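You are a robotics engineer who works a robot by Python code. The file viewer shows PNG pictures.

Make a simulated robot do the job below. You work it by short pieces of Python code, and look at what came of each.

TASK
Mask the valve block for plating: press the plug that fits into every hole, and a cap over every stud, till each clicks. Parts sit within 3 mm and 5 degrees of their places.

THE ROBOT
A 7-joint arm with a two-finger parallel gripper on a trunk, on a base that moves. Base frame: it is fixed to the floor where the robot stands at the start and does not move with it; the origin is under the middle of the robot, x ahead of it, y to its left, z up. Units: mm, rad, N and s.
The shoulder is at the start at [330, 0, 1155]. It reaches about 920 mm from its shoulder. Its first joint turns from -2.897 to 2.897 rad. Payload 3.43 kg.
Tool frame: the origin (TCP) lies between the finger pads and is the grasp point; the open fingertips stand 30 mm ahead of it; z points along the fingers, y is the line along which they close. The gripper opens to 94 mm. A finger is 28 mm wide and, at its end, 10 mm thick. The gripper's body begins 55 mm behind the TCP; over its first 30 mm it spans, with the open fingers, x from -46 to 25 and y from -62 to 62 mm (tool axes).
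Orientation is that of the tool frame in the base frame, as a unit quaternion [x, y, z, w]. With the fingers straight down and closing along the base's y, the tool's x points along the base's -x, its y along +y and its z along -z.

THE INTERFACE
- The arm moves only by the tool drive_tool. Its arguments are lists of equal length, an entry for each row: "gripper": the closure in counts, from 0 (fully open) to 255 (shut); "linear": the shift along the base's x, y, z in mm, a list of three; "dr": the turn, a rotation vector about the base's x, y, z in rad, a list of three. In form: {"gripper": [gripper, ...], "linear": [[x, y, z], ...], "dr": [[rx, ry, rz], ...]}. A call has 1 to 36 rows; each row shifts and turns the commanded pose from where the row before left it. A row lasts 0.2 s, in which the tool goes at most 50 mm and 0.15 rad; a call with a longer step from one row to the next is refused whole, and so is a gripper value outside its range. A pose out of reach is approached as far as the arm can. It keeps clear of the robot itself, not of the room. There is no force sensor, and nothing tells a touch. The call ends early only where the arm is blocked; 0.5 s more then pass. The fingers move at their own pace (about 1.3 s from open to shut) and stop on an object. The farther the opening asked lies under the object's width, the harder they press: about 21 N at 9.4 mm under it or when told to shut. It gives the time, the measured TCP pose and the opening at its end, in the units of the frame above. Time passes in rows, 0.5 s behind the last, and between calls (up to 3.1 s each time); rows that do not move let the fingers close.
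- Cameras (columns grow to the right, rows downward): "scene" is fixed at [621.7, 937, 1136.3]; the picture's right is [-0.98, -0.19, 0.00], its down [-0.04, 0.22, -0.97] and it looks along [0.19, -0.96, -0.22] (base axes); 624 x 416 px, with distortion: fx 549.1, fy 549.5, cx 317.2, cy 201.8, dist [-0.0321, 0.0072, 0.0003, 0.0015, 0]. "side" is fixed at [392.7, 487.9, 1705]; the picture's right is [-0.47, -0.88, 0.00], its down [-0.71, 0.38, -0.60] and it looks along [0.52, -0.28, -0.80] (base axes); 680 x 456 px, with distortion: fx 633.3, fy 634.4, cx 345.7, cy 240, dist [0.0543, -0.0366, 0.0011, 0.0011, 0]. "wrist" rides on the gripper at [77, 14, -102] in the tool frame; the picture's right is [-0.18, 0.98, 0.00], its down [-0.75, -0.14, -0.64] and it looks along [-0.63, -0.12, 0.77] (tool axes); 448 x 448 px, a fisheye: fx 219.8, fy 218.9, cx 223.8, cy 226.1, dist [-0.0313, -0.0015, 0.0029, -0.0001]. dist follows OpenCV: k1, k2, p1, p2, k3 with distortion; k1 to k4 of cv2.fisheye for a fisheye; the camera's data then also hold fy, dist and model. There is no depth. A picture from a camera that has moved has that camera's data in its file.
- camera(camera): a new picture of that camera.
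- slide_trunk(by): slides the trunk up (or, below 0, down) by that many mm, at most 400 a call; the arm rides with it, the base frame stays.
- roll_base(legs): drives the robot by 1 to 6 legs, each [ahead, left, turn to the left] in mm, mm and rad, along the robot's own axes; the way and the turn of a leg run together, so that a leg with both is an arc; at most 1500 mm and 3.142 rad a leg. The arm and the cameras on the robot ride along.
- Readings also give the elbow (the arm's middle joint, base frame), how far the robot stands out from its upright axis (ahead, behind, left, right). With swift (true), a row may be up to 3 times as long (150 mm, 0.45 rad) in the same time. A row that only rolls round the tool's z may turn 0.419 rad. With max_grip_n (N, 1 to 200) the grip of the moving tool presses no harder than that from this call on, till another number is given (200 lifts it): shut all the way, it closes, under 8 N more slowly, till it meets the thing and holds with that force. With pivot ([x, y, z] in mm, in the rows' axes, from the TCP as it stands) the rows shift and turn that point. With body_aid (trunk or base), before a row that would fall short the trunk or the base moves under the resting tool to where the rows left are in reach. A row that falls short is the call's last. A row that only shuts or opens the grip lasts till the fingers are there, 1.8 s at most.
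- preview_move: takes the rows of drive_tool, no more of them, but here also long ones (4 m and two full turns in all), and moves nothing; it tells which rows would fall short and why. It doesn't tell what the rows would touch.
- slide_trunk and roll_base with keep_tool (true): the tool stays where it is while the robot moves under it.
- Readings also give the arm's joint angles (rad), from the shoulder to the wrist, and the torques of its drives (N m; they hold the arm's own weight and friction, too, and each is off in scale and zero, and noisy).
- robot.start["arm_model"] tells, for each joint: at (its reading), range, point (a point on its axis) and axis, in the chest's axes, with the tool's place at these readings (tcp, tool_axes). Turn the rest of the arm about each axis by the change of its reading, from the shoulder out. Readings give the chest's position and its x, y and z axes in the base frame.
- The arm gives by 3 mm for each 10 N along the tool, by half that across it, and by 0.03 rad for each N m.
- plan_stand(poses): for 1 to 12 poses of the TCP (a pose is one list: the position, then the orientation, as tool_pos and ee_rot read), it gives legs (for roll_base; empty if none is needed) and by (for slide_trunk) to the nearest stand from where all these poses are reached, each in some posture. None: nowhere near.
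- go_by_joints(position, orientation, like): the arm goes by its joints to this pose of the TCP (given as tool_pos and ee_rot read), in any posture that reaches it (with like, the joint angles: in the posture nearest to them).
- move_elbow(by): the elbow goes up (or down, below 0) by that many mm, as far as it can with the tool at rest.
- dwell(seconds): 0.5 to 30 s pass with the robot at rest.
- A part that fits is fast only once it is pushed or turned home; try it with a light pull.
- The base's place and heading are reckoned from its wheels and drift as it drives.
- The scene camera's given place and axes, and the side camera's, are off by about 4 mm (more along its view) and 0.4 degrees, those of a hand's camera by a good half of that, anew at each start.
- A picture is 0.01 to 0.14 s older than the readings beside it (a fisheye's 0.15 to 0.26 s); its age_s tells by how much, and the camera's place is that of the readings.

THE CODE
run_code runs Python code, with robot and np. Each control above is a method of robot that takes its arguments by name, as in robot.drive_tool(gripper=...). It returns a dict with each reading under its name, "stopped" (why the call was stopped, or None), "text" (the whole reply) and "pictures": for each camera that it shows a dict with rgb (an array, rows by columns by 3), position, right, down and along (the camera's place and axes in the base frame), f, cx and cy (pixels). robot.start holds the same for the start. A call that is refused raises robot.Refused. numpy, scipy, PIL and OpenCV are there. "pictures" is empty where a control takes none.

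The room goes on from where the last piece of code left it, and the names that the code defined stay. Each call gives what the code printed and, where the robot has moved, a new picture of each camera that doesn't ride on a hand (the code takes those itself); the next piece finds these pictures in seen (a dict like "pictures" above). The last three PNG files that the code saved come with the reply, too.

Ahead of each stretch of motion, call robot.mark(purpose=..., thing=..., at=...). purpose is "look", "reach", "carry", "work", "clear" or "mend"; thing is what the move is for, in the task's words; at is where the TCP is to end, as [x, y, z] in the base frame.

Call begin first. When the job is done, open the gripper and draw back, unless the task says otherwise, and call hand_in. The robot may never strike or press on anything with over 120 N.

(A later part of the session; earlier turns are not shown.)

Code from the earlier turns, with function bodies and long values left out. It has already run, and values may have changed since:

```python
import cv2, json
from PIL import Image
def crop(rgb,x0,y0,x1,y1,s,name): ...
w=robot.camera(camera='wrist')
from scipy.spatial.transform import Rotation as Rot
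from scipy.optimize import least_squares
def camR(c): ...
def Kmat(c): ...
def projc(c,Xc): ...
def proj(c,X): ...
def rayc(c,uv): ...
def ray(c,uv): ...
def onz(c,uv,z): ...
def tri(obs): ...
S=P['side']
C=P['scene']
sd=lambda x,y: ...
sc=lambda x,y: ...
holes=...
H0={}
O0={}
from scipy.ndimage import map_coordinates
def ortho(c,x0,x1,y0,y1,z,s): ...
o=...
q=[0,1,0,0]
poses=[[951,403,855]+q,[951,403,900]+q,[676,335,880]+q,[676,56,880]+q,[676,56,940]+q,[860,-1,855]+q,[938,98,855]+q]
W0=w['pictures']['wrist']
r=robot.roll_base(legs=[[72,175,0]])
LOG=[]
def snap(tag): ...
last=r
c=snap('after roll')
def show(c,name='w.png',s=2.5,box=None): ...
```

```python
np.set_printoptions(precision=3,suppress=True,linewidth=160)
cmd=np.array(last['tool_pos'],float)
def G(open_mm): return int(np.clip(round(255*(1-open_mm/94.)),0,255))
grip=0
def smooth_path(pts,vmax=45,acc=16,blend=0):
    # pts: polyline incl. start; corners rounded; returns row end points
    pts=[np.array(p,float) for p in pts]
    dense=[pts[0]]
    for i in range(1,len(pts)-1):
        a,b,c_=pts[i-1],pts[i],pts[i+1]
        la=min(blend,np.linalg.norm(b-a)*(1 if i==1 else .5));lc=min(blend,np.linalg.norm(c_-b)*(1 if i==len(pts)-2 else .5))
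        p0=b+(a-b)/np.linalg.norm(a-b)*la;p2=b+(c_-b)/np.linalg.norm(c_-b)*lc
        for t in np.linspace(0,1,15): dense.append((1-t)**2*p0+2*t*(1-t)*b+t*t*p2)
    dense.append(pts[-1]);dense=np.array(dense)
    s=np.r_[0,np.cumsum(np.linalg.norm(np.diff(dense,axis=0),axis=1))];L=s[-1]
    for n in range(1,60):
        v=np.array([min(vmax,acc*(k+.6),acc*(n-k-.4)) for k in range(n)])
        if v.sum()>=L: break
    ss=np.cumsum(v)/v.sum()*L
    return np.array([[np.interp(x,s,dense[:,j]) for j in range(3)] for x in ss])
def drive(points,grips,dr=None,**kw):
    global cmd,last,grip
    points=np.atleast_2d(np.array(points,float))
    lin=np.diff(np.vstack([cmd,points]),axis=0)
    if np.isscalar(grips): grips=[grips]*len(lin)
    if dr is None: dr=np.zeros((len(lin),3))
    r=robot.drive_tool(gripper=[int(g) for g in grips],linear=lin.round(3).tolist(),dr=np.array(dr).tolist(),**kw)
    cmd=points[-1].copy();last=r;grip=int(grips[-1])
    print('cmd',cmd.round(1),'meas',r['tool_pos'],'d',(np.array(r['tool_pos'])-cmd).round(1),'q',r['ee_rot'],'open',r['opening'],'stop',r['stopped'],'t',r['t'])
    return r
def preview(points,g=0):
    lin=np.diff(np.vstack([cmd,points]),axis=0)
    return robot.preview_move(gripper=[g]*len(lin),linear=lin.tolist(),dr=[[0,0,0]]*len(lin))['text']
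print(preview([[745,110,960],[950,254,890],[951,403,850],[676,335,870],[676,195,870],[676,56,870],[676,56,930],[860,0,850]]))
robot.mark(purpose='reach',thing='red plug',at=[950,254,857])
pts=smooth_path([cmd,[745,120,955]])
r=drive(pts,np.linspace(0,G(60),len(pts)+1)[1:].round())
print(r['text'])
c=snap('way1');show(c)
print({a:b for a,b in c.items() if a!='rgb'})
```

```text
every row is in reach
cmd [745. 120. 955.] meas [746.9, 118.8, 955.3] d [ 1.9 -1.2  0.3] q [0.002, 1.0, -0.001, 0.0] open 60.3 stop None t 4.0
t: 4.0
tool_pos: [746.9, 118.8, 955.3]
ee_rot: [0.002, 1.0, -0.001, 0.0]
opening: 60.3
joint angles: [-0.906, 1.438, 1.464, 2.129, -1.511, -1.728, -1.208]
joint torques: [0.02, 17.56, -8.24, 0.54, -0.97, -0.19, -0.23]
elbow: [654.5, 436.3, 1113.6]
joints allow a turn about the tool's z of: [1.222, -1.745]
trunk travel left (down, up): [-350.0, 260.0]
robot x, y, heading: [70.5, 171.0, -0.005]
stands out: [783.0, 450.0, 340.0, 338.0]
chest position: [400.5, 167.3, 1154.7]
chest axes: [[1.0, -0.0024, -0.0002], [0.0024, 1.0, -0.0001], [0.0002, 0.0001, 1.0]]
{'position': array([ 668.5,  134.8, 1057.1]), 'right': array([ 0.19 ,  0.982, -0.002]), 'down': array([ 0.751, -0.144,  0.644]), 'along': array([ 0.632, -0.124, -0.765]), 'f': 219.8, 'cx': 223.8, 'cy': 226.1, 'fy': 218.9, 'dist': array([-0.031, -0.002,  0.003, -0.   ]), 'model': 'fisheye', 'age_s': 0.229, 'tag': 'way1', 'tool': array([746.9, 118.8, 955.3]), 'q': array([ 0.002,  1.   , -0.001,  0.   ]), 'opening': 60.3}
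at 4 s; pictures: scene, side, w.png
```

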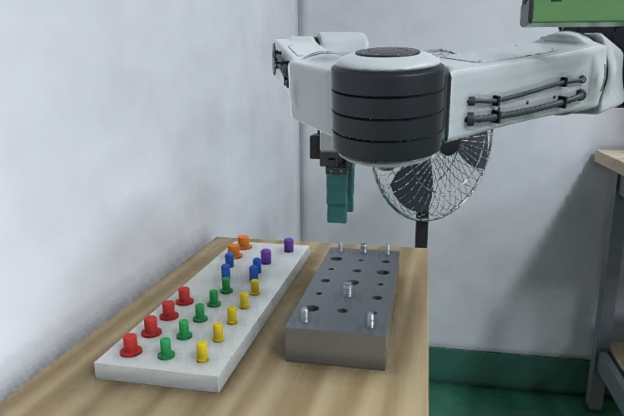

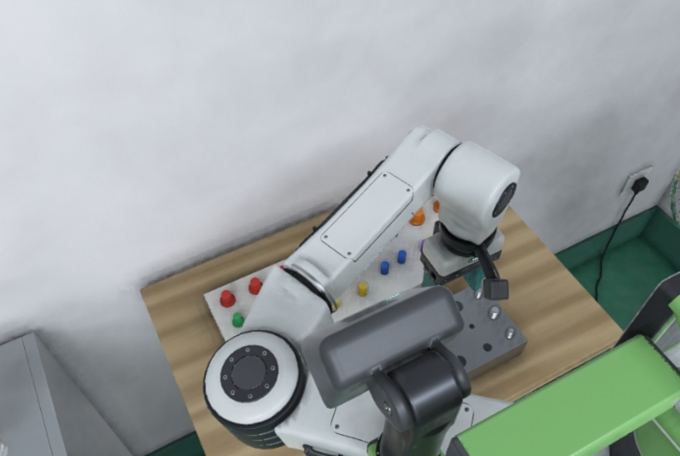

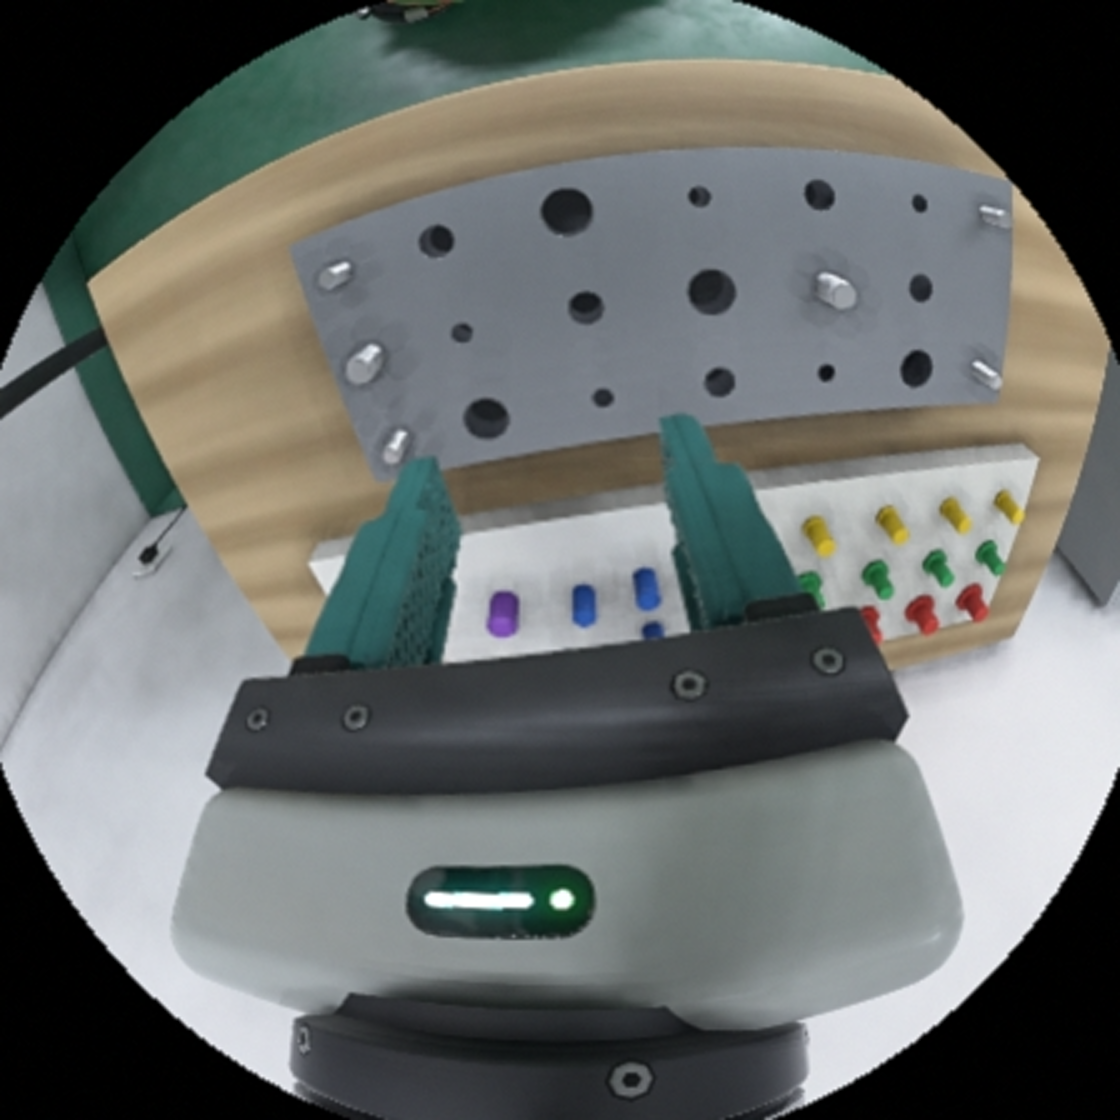

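```python
from scipy.ndimage import gaussian_filter1d, gaussian_filter
ZB=847.0
GRID={'L1':(756,295),'S1':(756,245),'M1':(756,195),'S2':(756,145),'L2':(756,95),'M2':(716,295),'L3':(716,195),'M3':(716,145),'S3':(716,95),'S4':(676,295),'M4':(676,245),'S5':(676,195),'L4':(676,145),'M5':(676,95)}
HP={k:np.array([*v,ZB],float) for k,v in GRID.items()}
HR={'L':9.4,'M':6.5,'S':4.1}
def withpose(c,R,p):
    d=dict(c);d['right'],d['down'],d['along']=R;d['position']=np.array(p,float);return d
def pert(c,x):
    R=camR(c)@Rot.from_rotvec(x[:3]).as_matrix().T
    return withpose(c,R,c['position']+x[3:6])
def gray(c):
    if 'g' not in c: c['g']=c['rgb'].astype(float).mean(2)
    return c['g']
def samp(img,uv): return map_coordinates(img,[uv[...,1],uv[...,0]],order=3,mode='nearest')
def hole_blob(c,X,r,z=None):
    # coarse centre of dark blob near the prediction
    s=4;m=r+9
    o=ortho(c,X[0]-m,X[0]+m,X[1]-m,X[1]+m,X[2],s).astype(np.float32).mean(2)
    yy,xx=np.mgrid[-(r+2.5)*s:(r+2.5)*s+1,-(r+2.5)*s:(r+2.5)*s+1]
    T=(np.hypot(xx,yy)>r*s).astype(np.float32)
    res=cv2.matchTemplate(o,T,cv2.TM_CCOEFF_NORMED);_,mx,_,loc=cv2.minMaxLoc(res)
    return np.array([X[0]-m+(loc[1]+(T.shape[0]-1)/2)/s,X[1]-m+(loc[0]+(T.shape[1]-1)/2)/s,X[2]]),mx
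def circ(X,r,a): return np.c_[X[0]+r*np.cos(a),X[1]+r*np.sin(a),np.full(len(a),X[2])]
def edges(img,p,n,half=2.5,sign=1):
    t=np.arange(-half,half+.01,.125)
    prof=samp(img,p[:,None,:]+n[:,None,:]*t[None,:,None])
    g=sign*np.gradient(gaussian_filter1d(prof,2,axis=1,mode='nearest'),t,axis=1)
    i=np.argmax(g[:,2:-2],1)+2;k=np.arange(len(p))
    a,b,c_=g[k,i-1],g[k,i],g[k,i+1];den=a-2*b+c_
    off=np.clip(0.5*(a-c_)/np.where(np.abs(den)<1e-9,-1e-9,den),-1,1)
    tt=t[i]+off*.125
    return p+n*tt[:,None],b,(i>2)&(i<len(t)-3),prof
def rim(c,X,r,n=40,half=2.0):
    a=np.linspace(0,2*np.pi,n,endpoint=False)
    p=proj(c,circ(X,r,a));tg=proj(c,circ(X,r,a+.01))-p
    nn=np.c_[tg[:,1],-tg[:,0]];nn/=np.linalg.norm(nn,axis=1)[:,None]
    nn*=np.sign(((proj(c,circ(X,r+.5,a))-p)*nn).sum(1))[:,None]
    e,g,ok,prof=edges(gray(c),p,nn,half)
    return e[ok&(g>4)]
def fitcirc(c,e,X,r=None):
    Q=onz(c,e,X[2])[:,:2]
    f=lambda x:np.linalg.norm(Q-x[:2],axis=1)-(x[2] if r is None else r)
    s=least_squares(f,[X[0],X[1],np.linalg.norm(Q-X[:2],axis=1).mean()],loss='soft_l1',f_scale=.2)
    return np.array([s.x[0],s.x[1],X[2]]),s.x[2],np.std(s.fun)
def holes_in(c,names):
    out={}
    for k in names:
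        X,q=hole_blob(c,HP[k],HR[k[0]])
        for it in range(2):
            e=rim(c,X,HR[k[0]]);X,r,sd_=fitcirc(c,e,X)
        out[k]=(proj(c,X)[0],X,r,sd_,q)
    return out
for c in LOG:
    o=holes_in(c,HP);c['holes']=o
    f=lambda x:(proj(pert(c,x),np.array([HP[k] for k in o]))-np.array([o[k][0] for k in o])).ravel()
    s=least_squares(f,np.zeros(6),x_scale=[.001]*3+[1]*3)
    print(c['tag'],s.x[:3]*1000,s.x[3:],np.sqrt((s.fun**2).mean()))
    c2=pert(c,s.x)
    for k in o: print(k,o[k][1][:2].round(2),round(o[k][2],2),round(o[k][3],2),round(o[k][4],2),(onz(c2,o[k][0],ZB)[0]-HP[k])[:2].round(2))
```

```text
code7:44: RuntimeWarning: Mean of empty slice.
  s=least_squares(f,[X[0],X[1],np.linalg.norm(Q-X[:2],axis=1).mean()],loss='soft_l1',f_scale=.2)
numpy/_core/_methods.py:144: RuntimeWarning: invalid value encountered in scalar divide
  ret = ret.dtype.type(ret / rcount)
Traceback (most recent call last):
  File "code7", line 55, in <module>
    o=holes_in(c,HP);c['holes']=o
  File "code7", line 51, in holes_in
    e=rim(c,X,HR[k[0]]);X,r,sd_=fitcirc(c,e,X)
                                ~~~~~~~^^^^^^^
  File "code7", line 44, in fitcirc
    s=least_squares(f,[X[0],X[1],np.linalg.norm(Q-X[:2],axis=1).mean()],loss='soft_l1',f_scale=.2)
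ValueError: Initial guess is outside of provided bounds
at 4 s; pictures: none, as the robot has not moved
```

```python
ims=[ortho(c,640,800,20,370,ZB,4) for c in LOG]
Image.fromarray(np.vstack(ims)).save('o.png')
for c in LOG:
    print(c['tag'])
    for k in HP:
        X,q=hole_blob(c,HP[k],HR[k[0]]);print(k,(X-HP[k])[:2],round(q,2))
```

```text
after roll
L1 [ 0.6 -6.4] 0.36
S1 [5.775 4.025] 0.52
M1 [ 1.  -6.5] 0.32
S2 [6.275 1.525] 0.26
L2 [ 1.1 -6.4] 0.57
M2 [6.25 6.25] 0.24
L3 [ 1.35 -6.4 ] 0.46
M3 [ 1.75 -6.5 ] 0.38
S3 [4.775 6.275] 0.29
S4 [-4.725  6.275] 0.44
M4 [-4.    6.25] 0.29
S5 [-0.975  4.275] 0.37
L4 [ 1.85 -6.4 ] 0.46
M5 [ 2.25 -6.5 ] 0.43
way1
L1 [ 0.35 -6.4 ] 0.41
S1 [6.275 2.525] 0.3
M1 [ 0.5 -6.5] 0.38
S2 [-0.475  5.275] 0.45
L2 [ 0.6 -6.4] 0.69
M2 [6.25 5.  ] 0.35
L3 [ 0.85 -6.4 ] 0.51
M3 [ 0.75 -6.5 ] 0.49
S3 [ 1.275 -6.475] 0.47
S4 [-1.475 -0.225] 0.24
M4 [ 1.75 -6.5 ] 0.33
S5 [ 2.025 -6.475] 0.19
L4 [ 1.6 -6.4] 0.58
M5 [ 1.5 -6.5] 0.65
at 4 s; pictures: o.png
```

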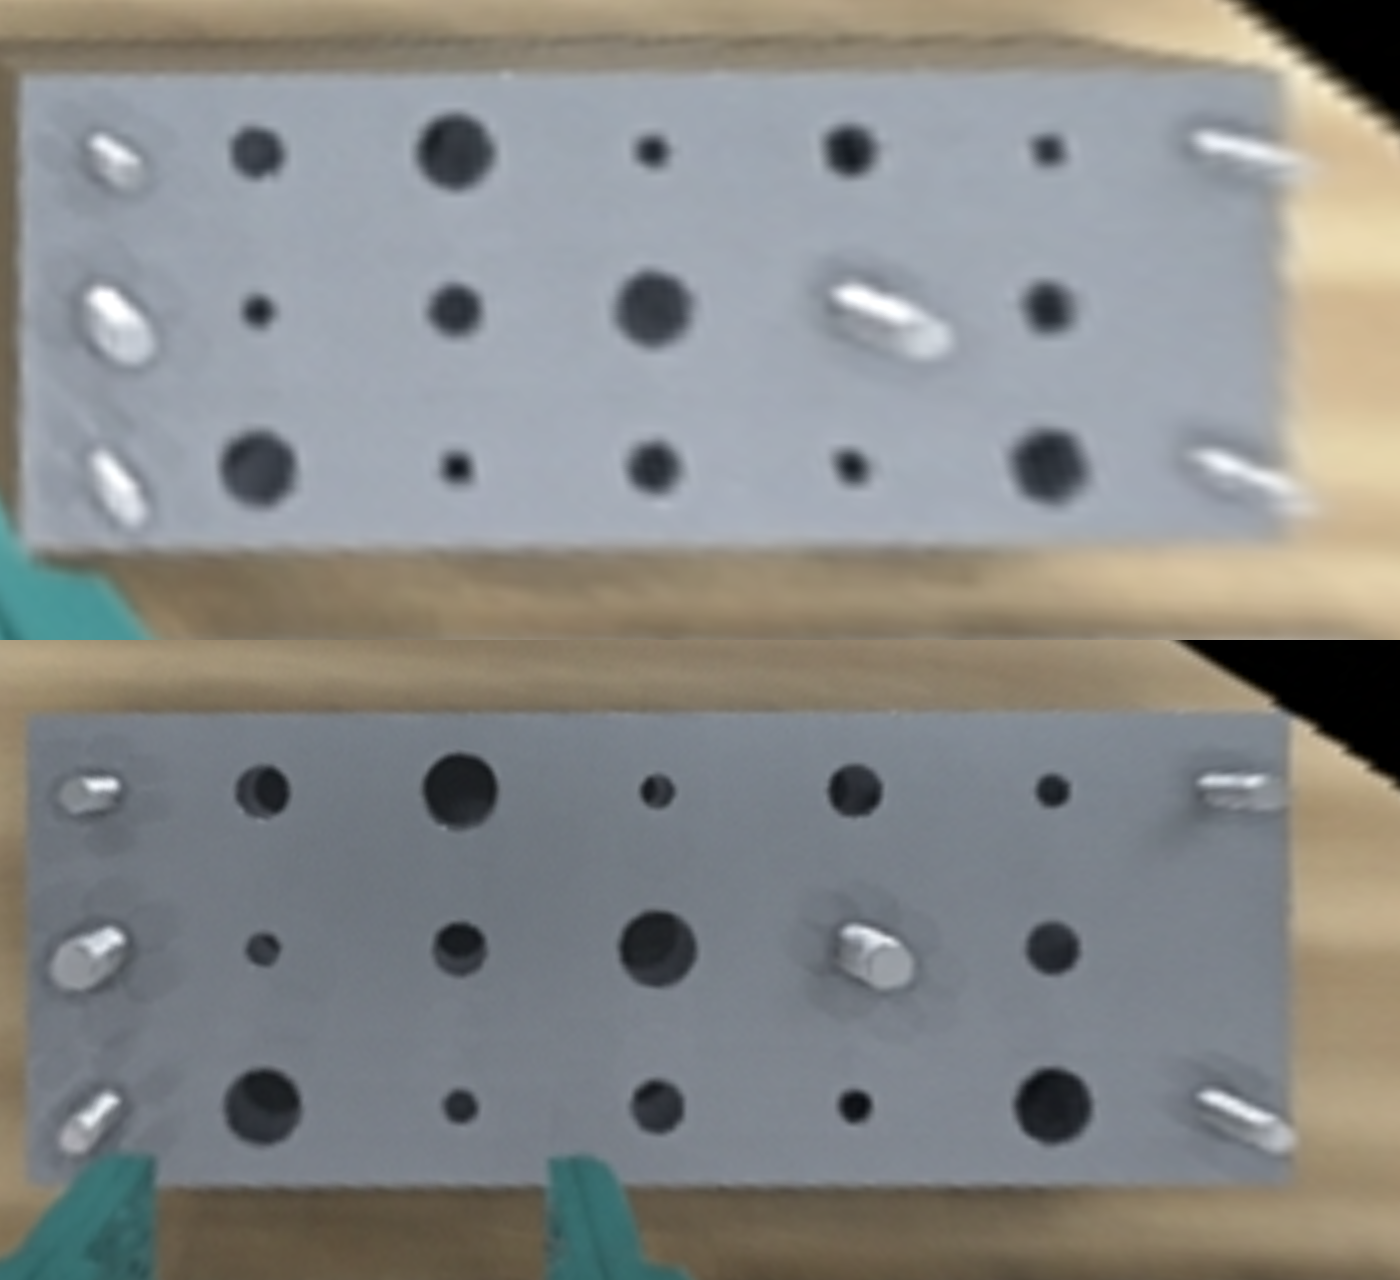

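```python
ZB=844.5
HP={k:np.array([v[0]+1.7,v[1]-10.5,ZB],float) for k,v in GRID.items()}
for c in LOG:
    o=holes_in(c,HP);c['holes']=o
    f=lambda x:(proj(pert(c,x),np.array([HP[k] for k in o]))-np.array([o[k][0] for k in o])).ravel()
    s=least_squares(f,np.zeros(6),x_scale=[.001]*3+[1]*3)
    print(c['tag'],s.x[:3]*1000,s.x[3:],np.sqrt((s.fun**2).mean()))
    c2=pert(c,s.x)
    for k in o: print(k,o[k][1][:2].round(2),round(o[k][2],2),round(o[k][3],2),round(o[k][4],2),(onz(c2,o[k][0],ZB)[0]-HP[k])[:2].round(2))
```

```text
after roll [-0.531  2.059 -3.618] [-1.596 -1.5    1.938] 0.04142934118674977
L1 [757.9  285.14] 9.05 0.27 0.91 [ 0.03 -0.07]
S1 [758.06 235.29] 3.7 0.4 0.88 [ 0.02 -0.1 ]
M1 [758.3  185.54] 6.22 0.21 0.91 [ 0.1  -0.04]
S2 [758.2  136.04] 3.35 0.17 0.88 [-0.17  0.27]
L2 [758.56  85.91] 9.37 0.23 0.93 [ 0.03 -0.07]
M2 [717.95 284.86] 6.0 0.39 0.89 [-0.06 -0.11]
L3 [718.27 185.39] 9.28 0.24 0.93 [-0.07  0.02]
M3 [718.51 135.55] 6.3 0.18 0.92 [-0.01 -0.02]
S3 [718.78  85.84] 3.58 0.1 0.89 [0.1  0.05]
S4 [678.22 284.94] 3.59 0.16 0.89 [0.06 0.21]
M4 [678.3  234.89] 6.16 0.14 0.9 [-0.03 -0.04]
S5 [678.56 185.05] 3.6 0.13 0.89 [ 0.06 -0.1 ]
L4 [678.67 135.5 ] 9.37 0.24 0.93 [-0.01  0.13]
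M5 [678.82  85.46] 6.4 0.27 0.92 [-0.03 -0.15]
way1 [-0.857 -3.037 -1.565] [-0.854 -0.221  0.12 ] 0.05844010701894082
L1 [757.53 285.02] 9.56 0.14 0.95 [-0.04  0.17]
S1 [757.52 234.84] 4.04 0.17 0.93 [-0.11 -0.06]
M1 [757.73 184.93] 6.7 0.15 0.94 [ 0.05 -0.03]
S2 [757.7  135.05] 4.14 0.13 0.93 [-0.04  0.01]
L2 [757.76  85.02] 9.62 0.2 0.94 [-0.05 -0.13]
M2 [717.57 284.88] 6.65 0.09 0.95 [-0.07  0.  ]
L3 [717.79 184.99] 9.67 0.12 0.95 [0.01 0.06]
M3 [717.88 134.86] 6.79 0.11 0.92 [ 0.04 -0.13]
S3 [717.96  85.14] 4.18 0.13 0.93 [0.05 0.08]
S4 [677.73 284.88] 4.12 0.1 0.93 [ 0.05 -0.02]
M4 [677.76 234.86] 6.72 0.13 0.94 [ 0.01 -0.03]
S5 [677.91 184.91] 4.26 0.09 0.93 [0.08 0.01]
L4 [677.87 135.  ] 9.51 0.24 0.96 [-0.03  0.08]
M5 [677.98  84.96] 6.72 0.11 0.93 [ 0.01 -0.01]
at 4 s; pictures: none, as the robot has not moved
```

```python
robot.mark(purpose='reach',thing='red plug',at=[952,244,855])
pts=smooth_path([cmd,[825,168,928]])
r=drive(pts,np.linspace(grip,G(42),len(pts)+1)[1:].round())
c=snap('way2');show(c,'w1.png')
print(c['position']-c['tool'],r['joint angles'])
pts=smooth_path([cmd,[952,244,890]])
r=drive(pts,np.linspace(grip,G(34),len(pts)+1)[1:].round())
c=snap('hoverR4');show(c,'w2.png')
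print(c['position']-c['tool'],r['joint angles'],r['joint torques'])
```

```text
cmd [825. 168. 928.] meas [827.5, 166.6, 929.3] d [ 2.5 -1.4  1.3] q [0.004, 1.0, -0.002, -0.002] open 42.4 stop None t 5.5
[-76.8  16.3 101.5] [-0.944, 1.428, 1.497, 1.857, -1.459, -1.679, -0.897]
cmd [952. 244. 890.] meas [952.5, 244.6, 890.0] d [0.5 0.6 0. ] q [0.002, 1.0, -0.001, -0.002] open 34.0 stop None t 7.4
[-76.3  14.1 101.2] [-0.845, 1.398, 1.504, 1.314, -1.388, -1.593, -0.461] [-0.52, 23.7, -8.8, 1.57, -0.94, -0.14, -0.24]
at 7 s; pictures: scene, side, w1.png, w2.png
```

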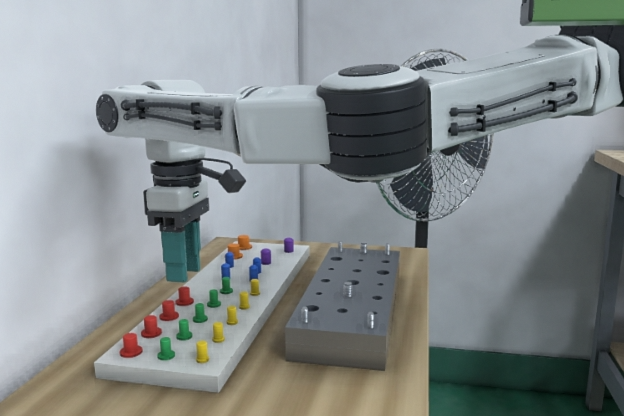

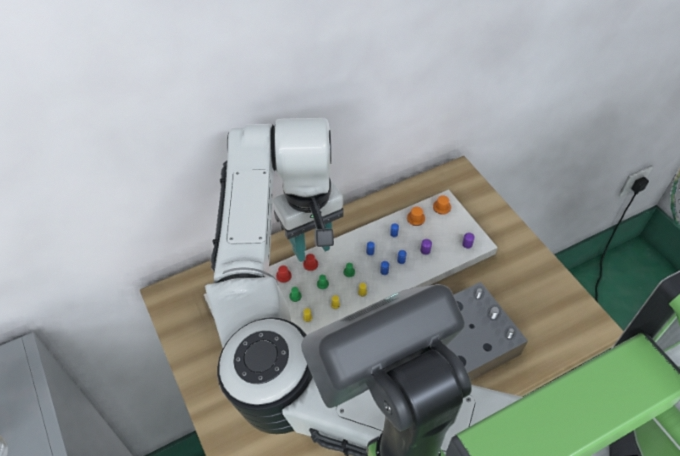

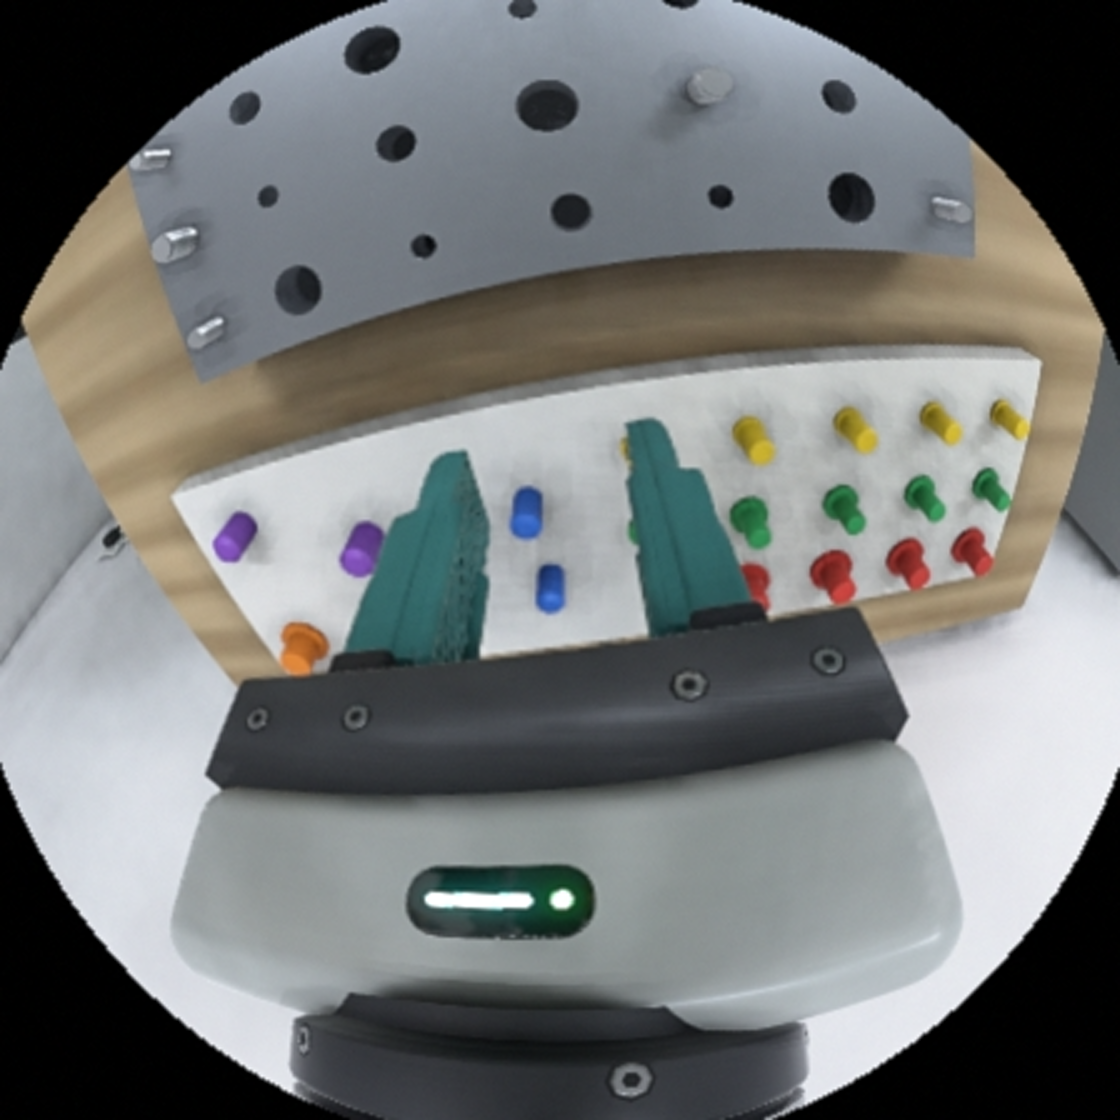

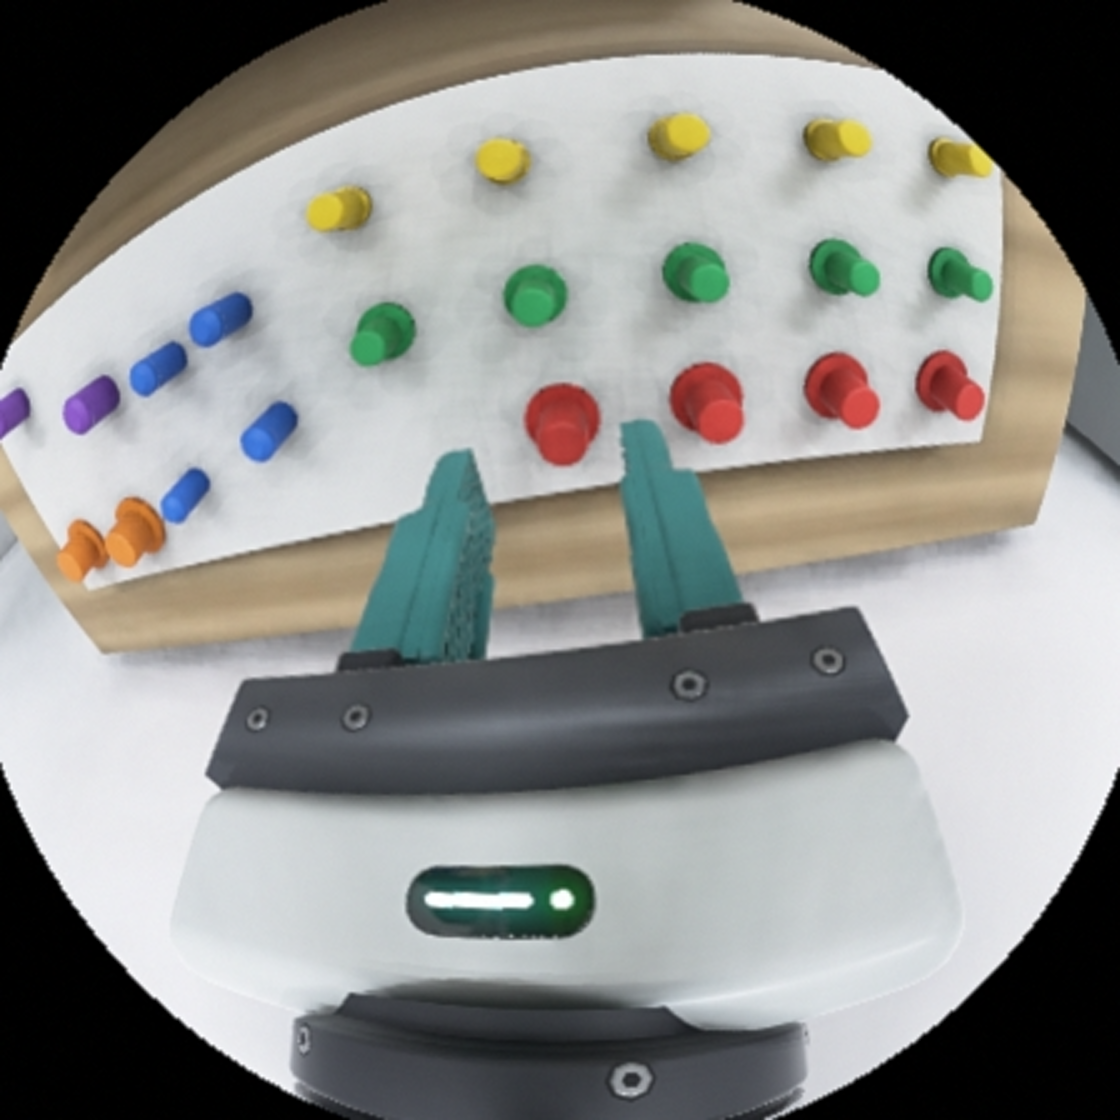

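```python
ZT=818.5
PP={}
nm={'R1top':'R1','R2top':'R2','R3top':'R3','R4top':'R4','G1top':'G1'}
for k,X in O0.items():
    k2=nm.get(k,k)
    if k2[0] in 'RGYBPO': PP[k2]=np.array([X[0]+1.7,X[1]-10,ZT])
for i in range(5):
    PP['Y%d'%(i+1)][:2]=[862.7,394.5-50*i];PP['G%d'%(i+1)][:2]=[907.7,394.5-50*i]
    if i<4: PP['R%d'%(i+1)][:2]=[952.7,394.5-50*i]
# shapes: list of (r,z0,z1)
SH={'R':[[12.5,0,3],[8,3,23]],'G':[[9.5,0,3],[5.8,3,23]],'Y':[[7,0,3],[5.8,3,23]],'O':[[15.5,0,3],[10,3,23]],'B':[[6,0,23.5],[4.5,23.5,25]],'P':[[8.3,0,23.5],[6.8,23.5,25]]}
def toolpose(c):
    # nominal camera-in-tool
    return
RC_T=np.array([[-0.1832,0.9831,-0.0018],[-0.7547,-0.1418,-0.6405],[-0.6299,-0.1161,0.768]])
RC_T=np.array([[-0.183,0.983,0.0],[-0.755,-0.141,-0.640],[-0.630,-0.117,0.768]])
U,_,Vt=np.linalg.svd(RC_T);RC_T=U@Vt
PC_T=np.array([77,14,-102.])
def toolcam(c): return withpose(c,RC_T,PC_T)
def draw(c,curves,box,s,name,ret=False):
    x0,y0,x1,y1=box
    im=cv2.resize(c['rgb'][y0:y1,x0:x1],None,fx=s,fy=s,interpolation=cv2.INTER_CUBIC).copy()
    for uv,col,line in curves:
        p=((uv-[x0,y0]+.5)*s-.5)
        if line: cv2.polylines(im,[np.round(p*16).astype(np.int32)],False,col,1,cv2.LINE_AA,4)
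        else:
            for q in p: cv2.circle(im,tuple(np.round(q*16).astype(int)),24,col,-1,cv2.LINE_AA,4)
    if ret: return im
    Image.fromarray(im).save(name)
def fingerlines(op,w=14,th=10,z0=5,z1=30):
    L=[]
    for sg in (1,-1):
        a,b=sg*op/2,sg*(op/2+th)
        L.append(np.array([[w,a,z0],[w,a,z1],[w,b,z1],[w,b,z0]]))
        L.append(np.array([[w,a,z1],[-w,a,z1],[-w,a,z0]]))
    return L
ims=[]
for c in [LOG[0],LOG[1],LOG[3]]:
    ims.append(draw(c,[(proj(toolcam(c),l),(255,0,255),True) for l in fingerlines(c['opening'])],(110,150,340,250),6,None,True))
Image.fromarray(np.vstack(ims)).save('f.png')
c=LOG[3]
a=np.linspace(0,2*np.pi,60)
cur=[]
for k,X in PP.items():
    for r_,z0,z1 in SH[k[0]]:
        cur+= [(proj(c,circ(X+[0,0,z],r_,a)),(0,0,0),True) for z in (z0,z1)]
draw(c,cur,(0,30,420,250),3.6,'p.png')
crop(seen['scene']['rgb'],130,190,260,320,8,'s.png')
```

```text
at 7 s; pictures: f.png, p.png, s.png
```

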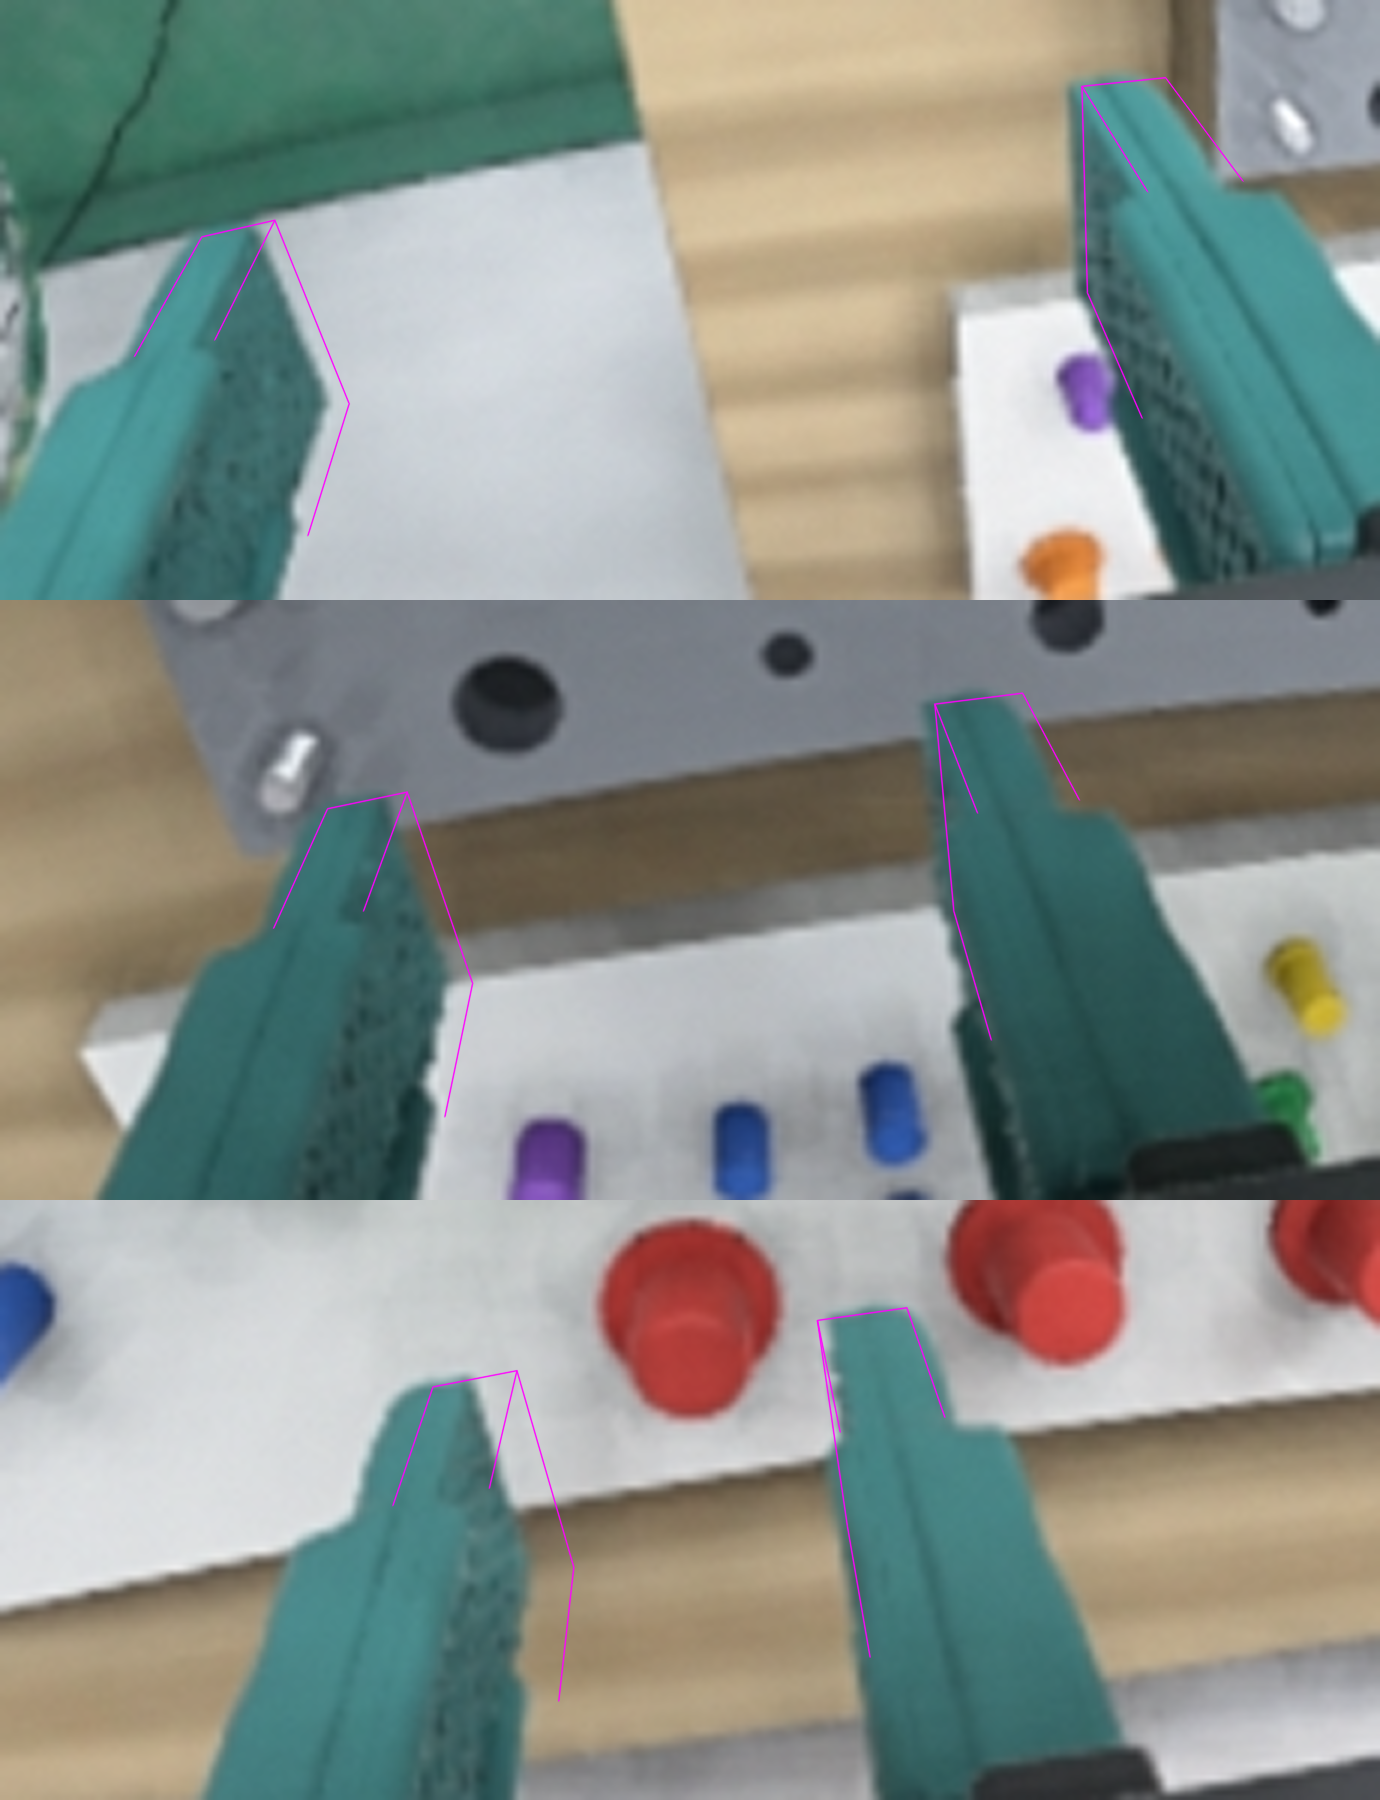

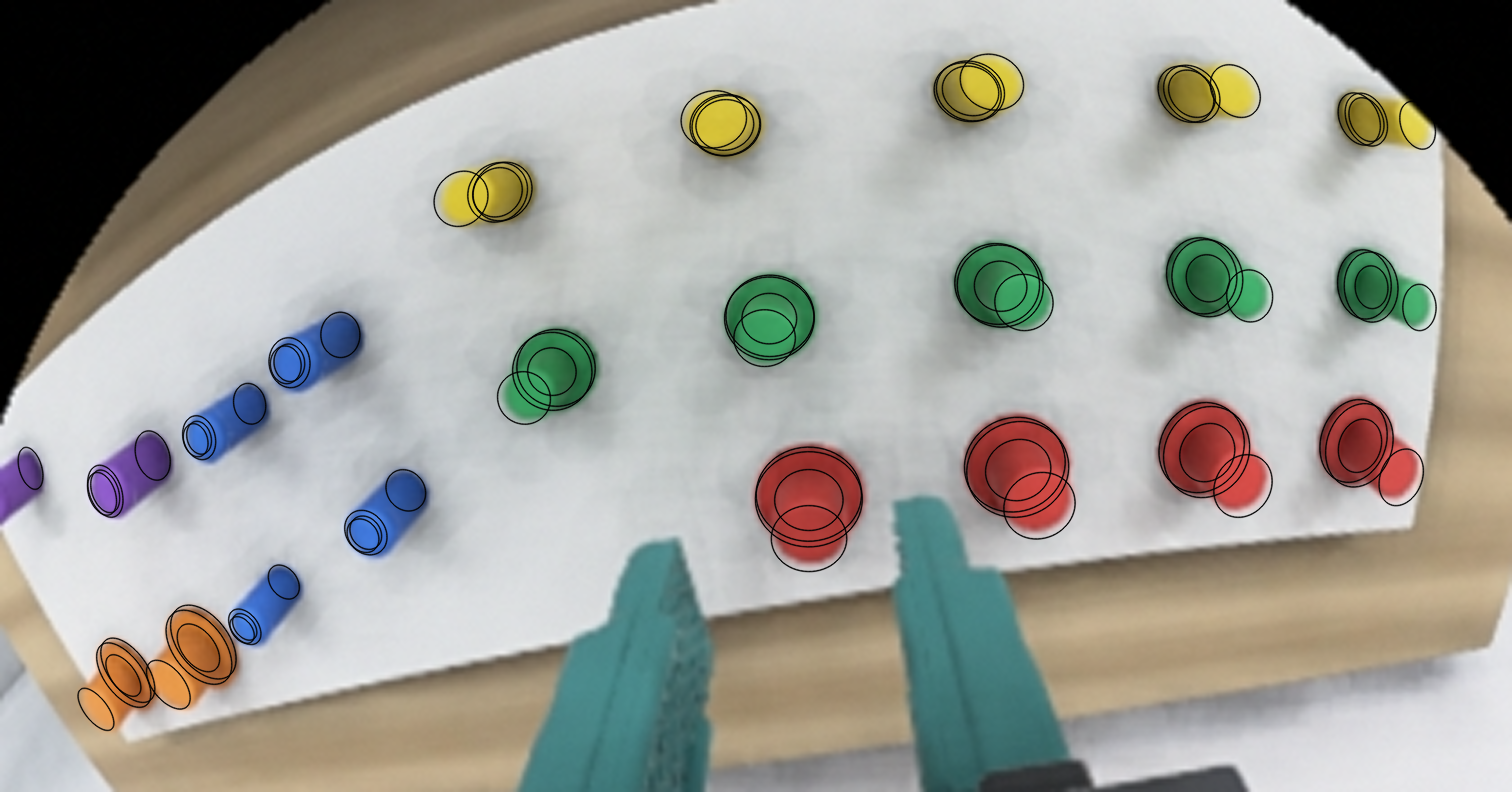

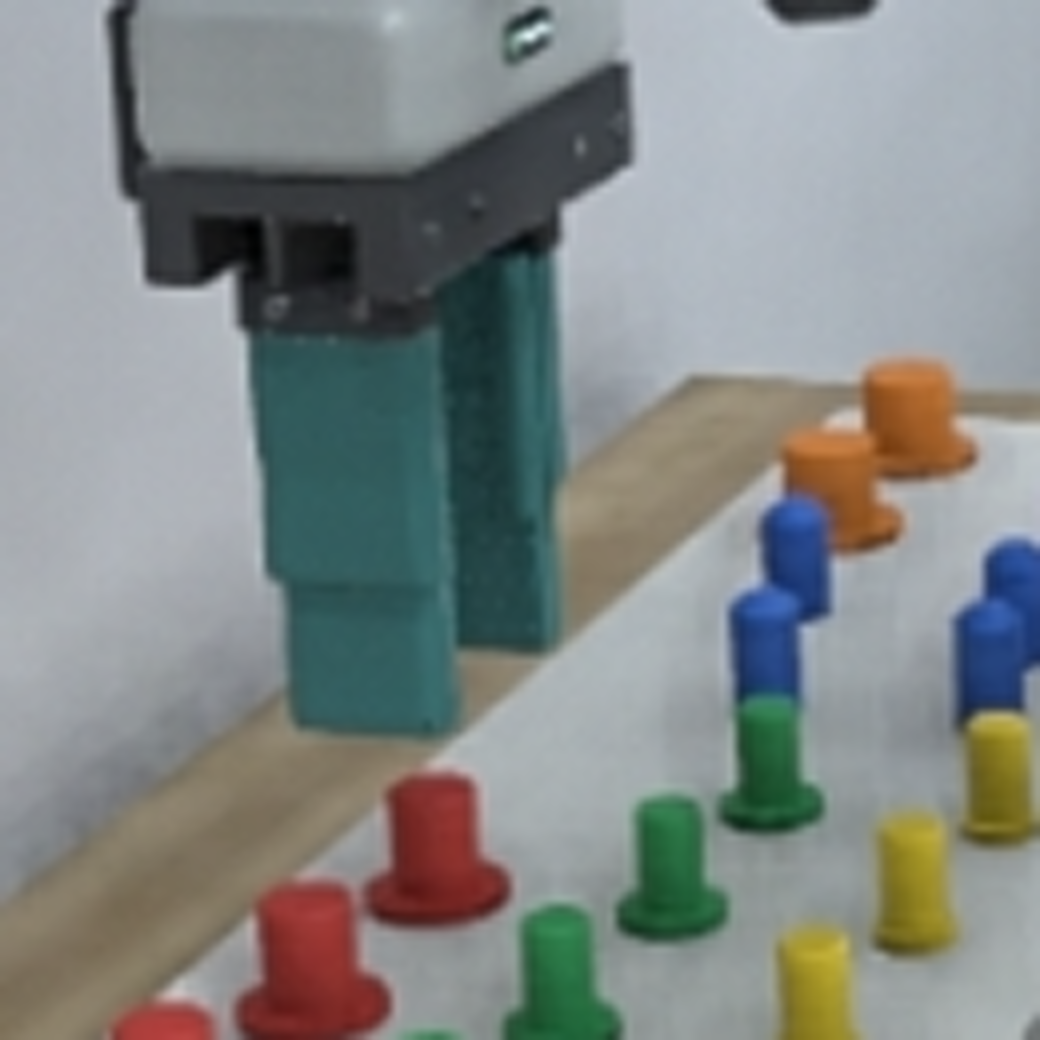

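```python
c=snap('hoverR4b')
print(c['position'],LOG[3]['position'],c['age_s'],camR(c)-camR(LOG[3]))
ims=[]
for c in [LOG[2],LOG[3],LOG[4]]:
    ims.append(draw(c,[(proj(toolcam(c),l),(255,0,255),True) for l in fingerlines(c['opening'])],(110,150,340,250),6,None,True))
Image.fromarray(np.vstack(ims)).save('f.png')
```

```text
[876.2 258.7 991.2] [876.2 258.7 991.2] 0.212 [[0. 0. 0.]
 [0. 0. 0.]
 [0. 0. 0.]]
at 7 s; pictures: f.png
```

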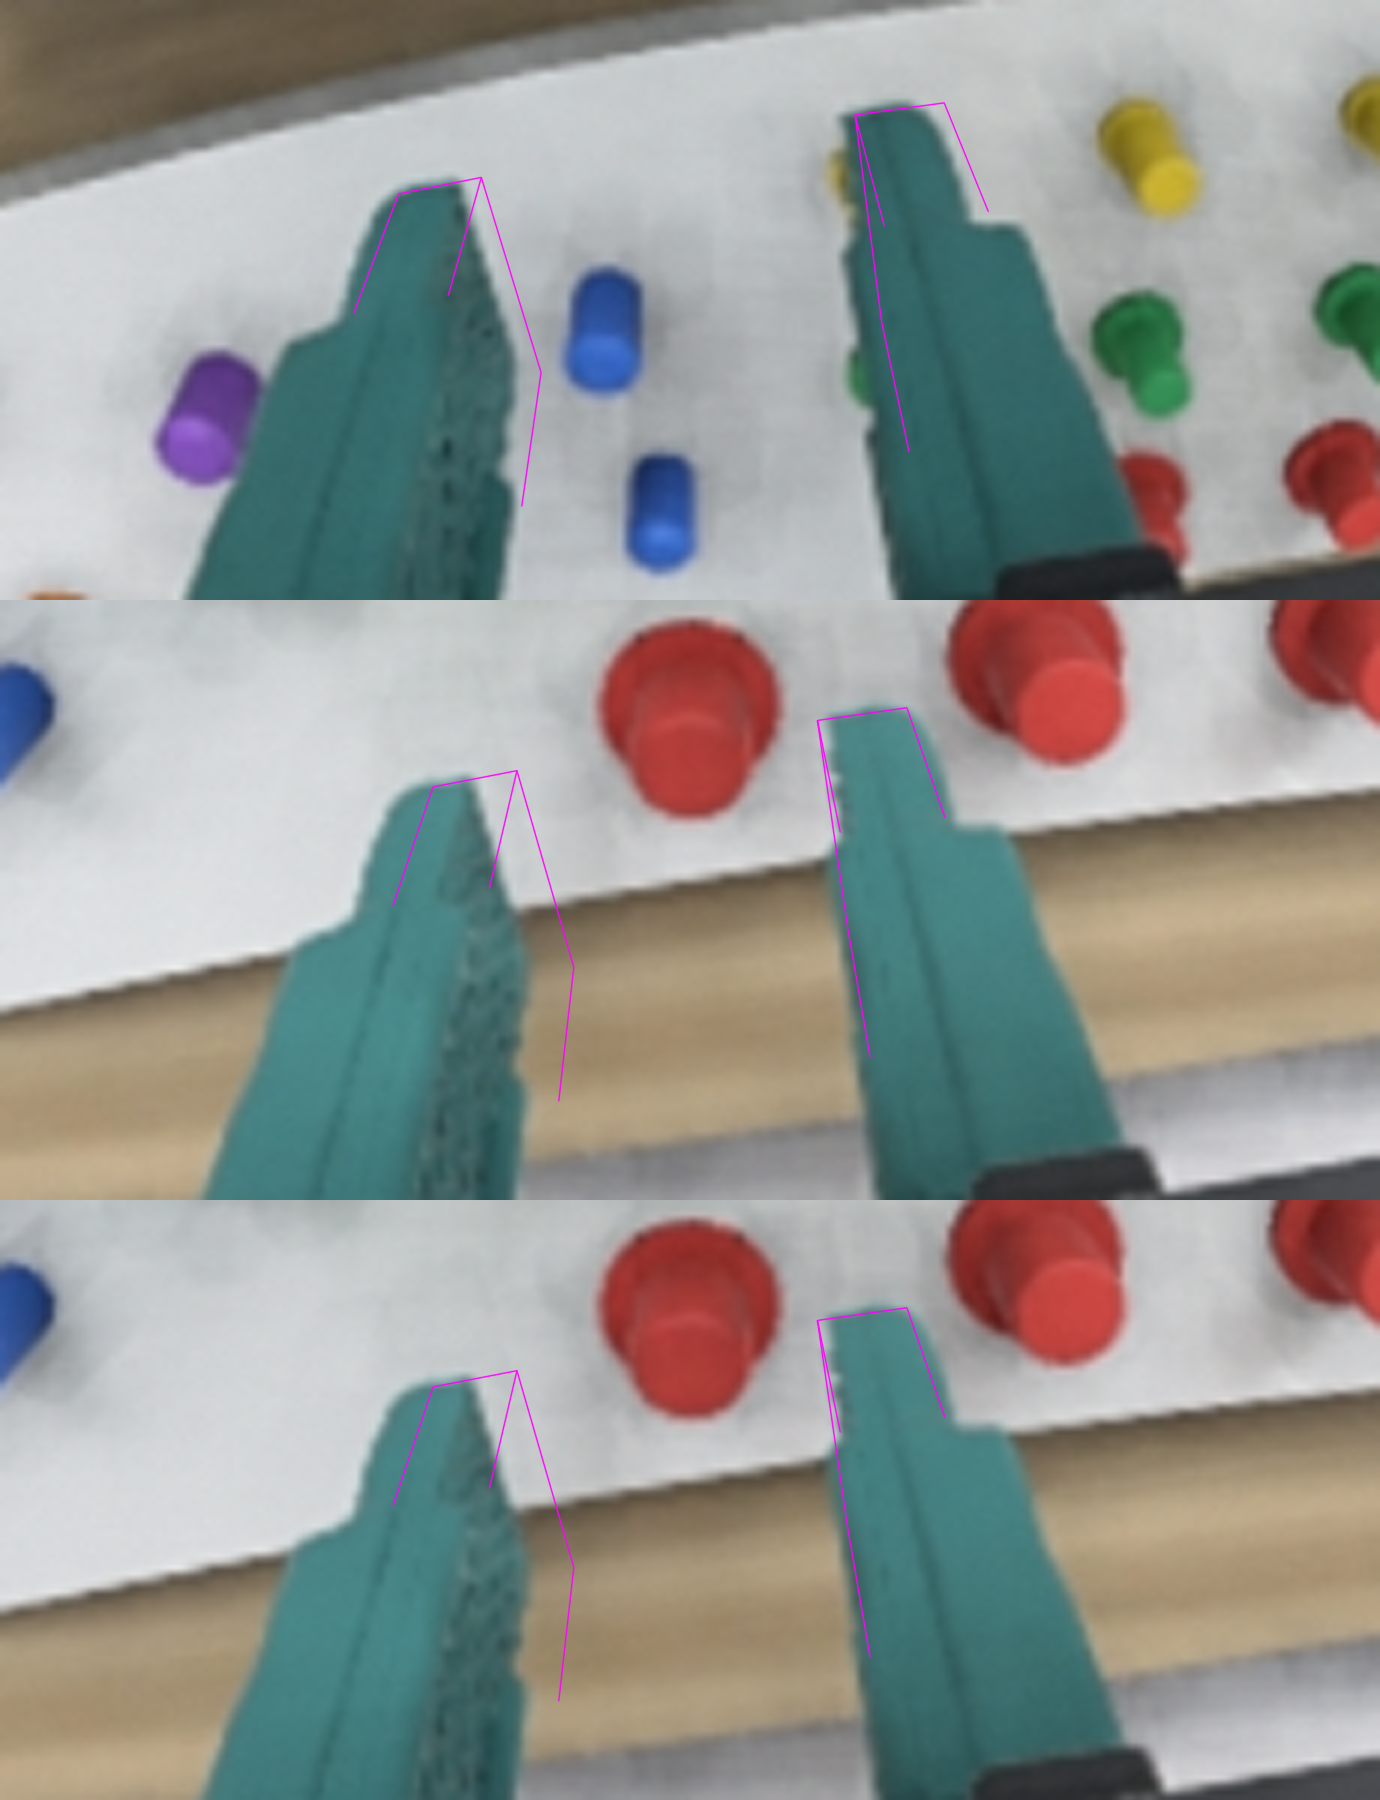

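```python
LOG.pop()
from matplotlib.path import Path
```

```text
Traceback (most recent call last):
  File "code13", line 3, in <module>
    from matplotlib.path import Path
ModuleNotFoundError: No module named 'matplotlib'
at 7 s; pictures: none, as the robot has not moved
```

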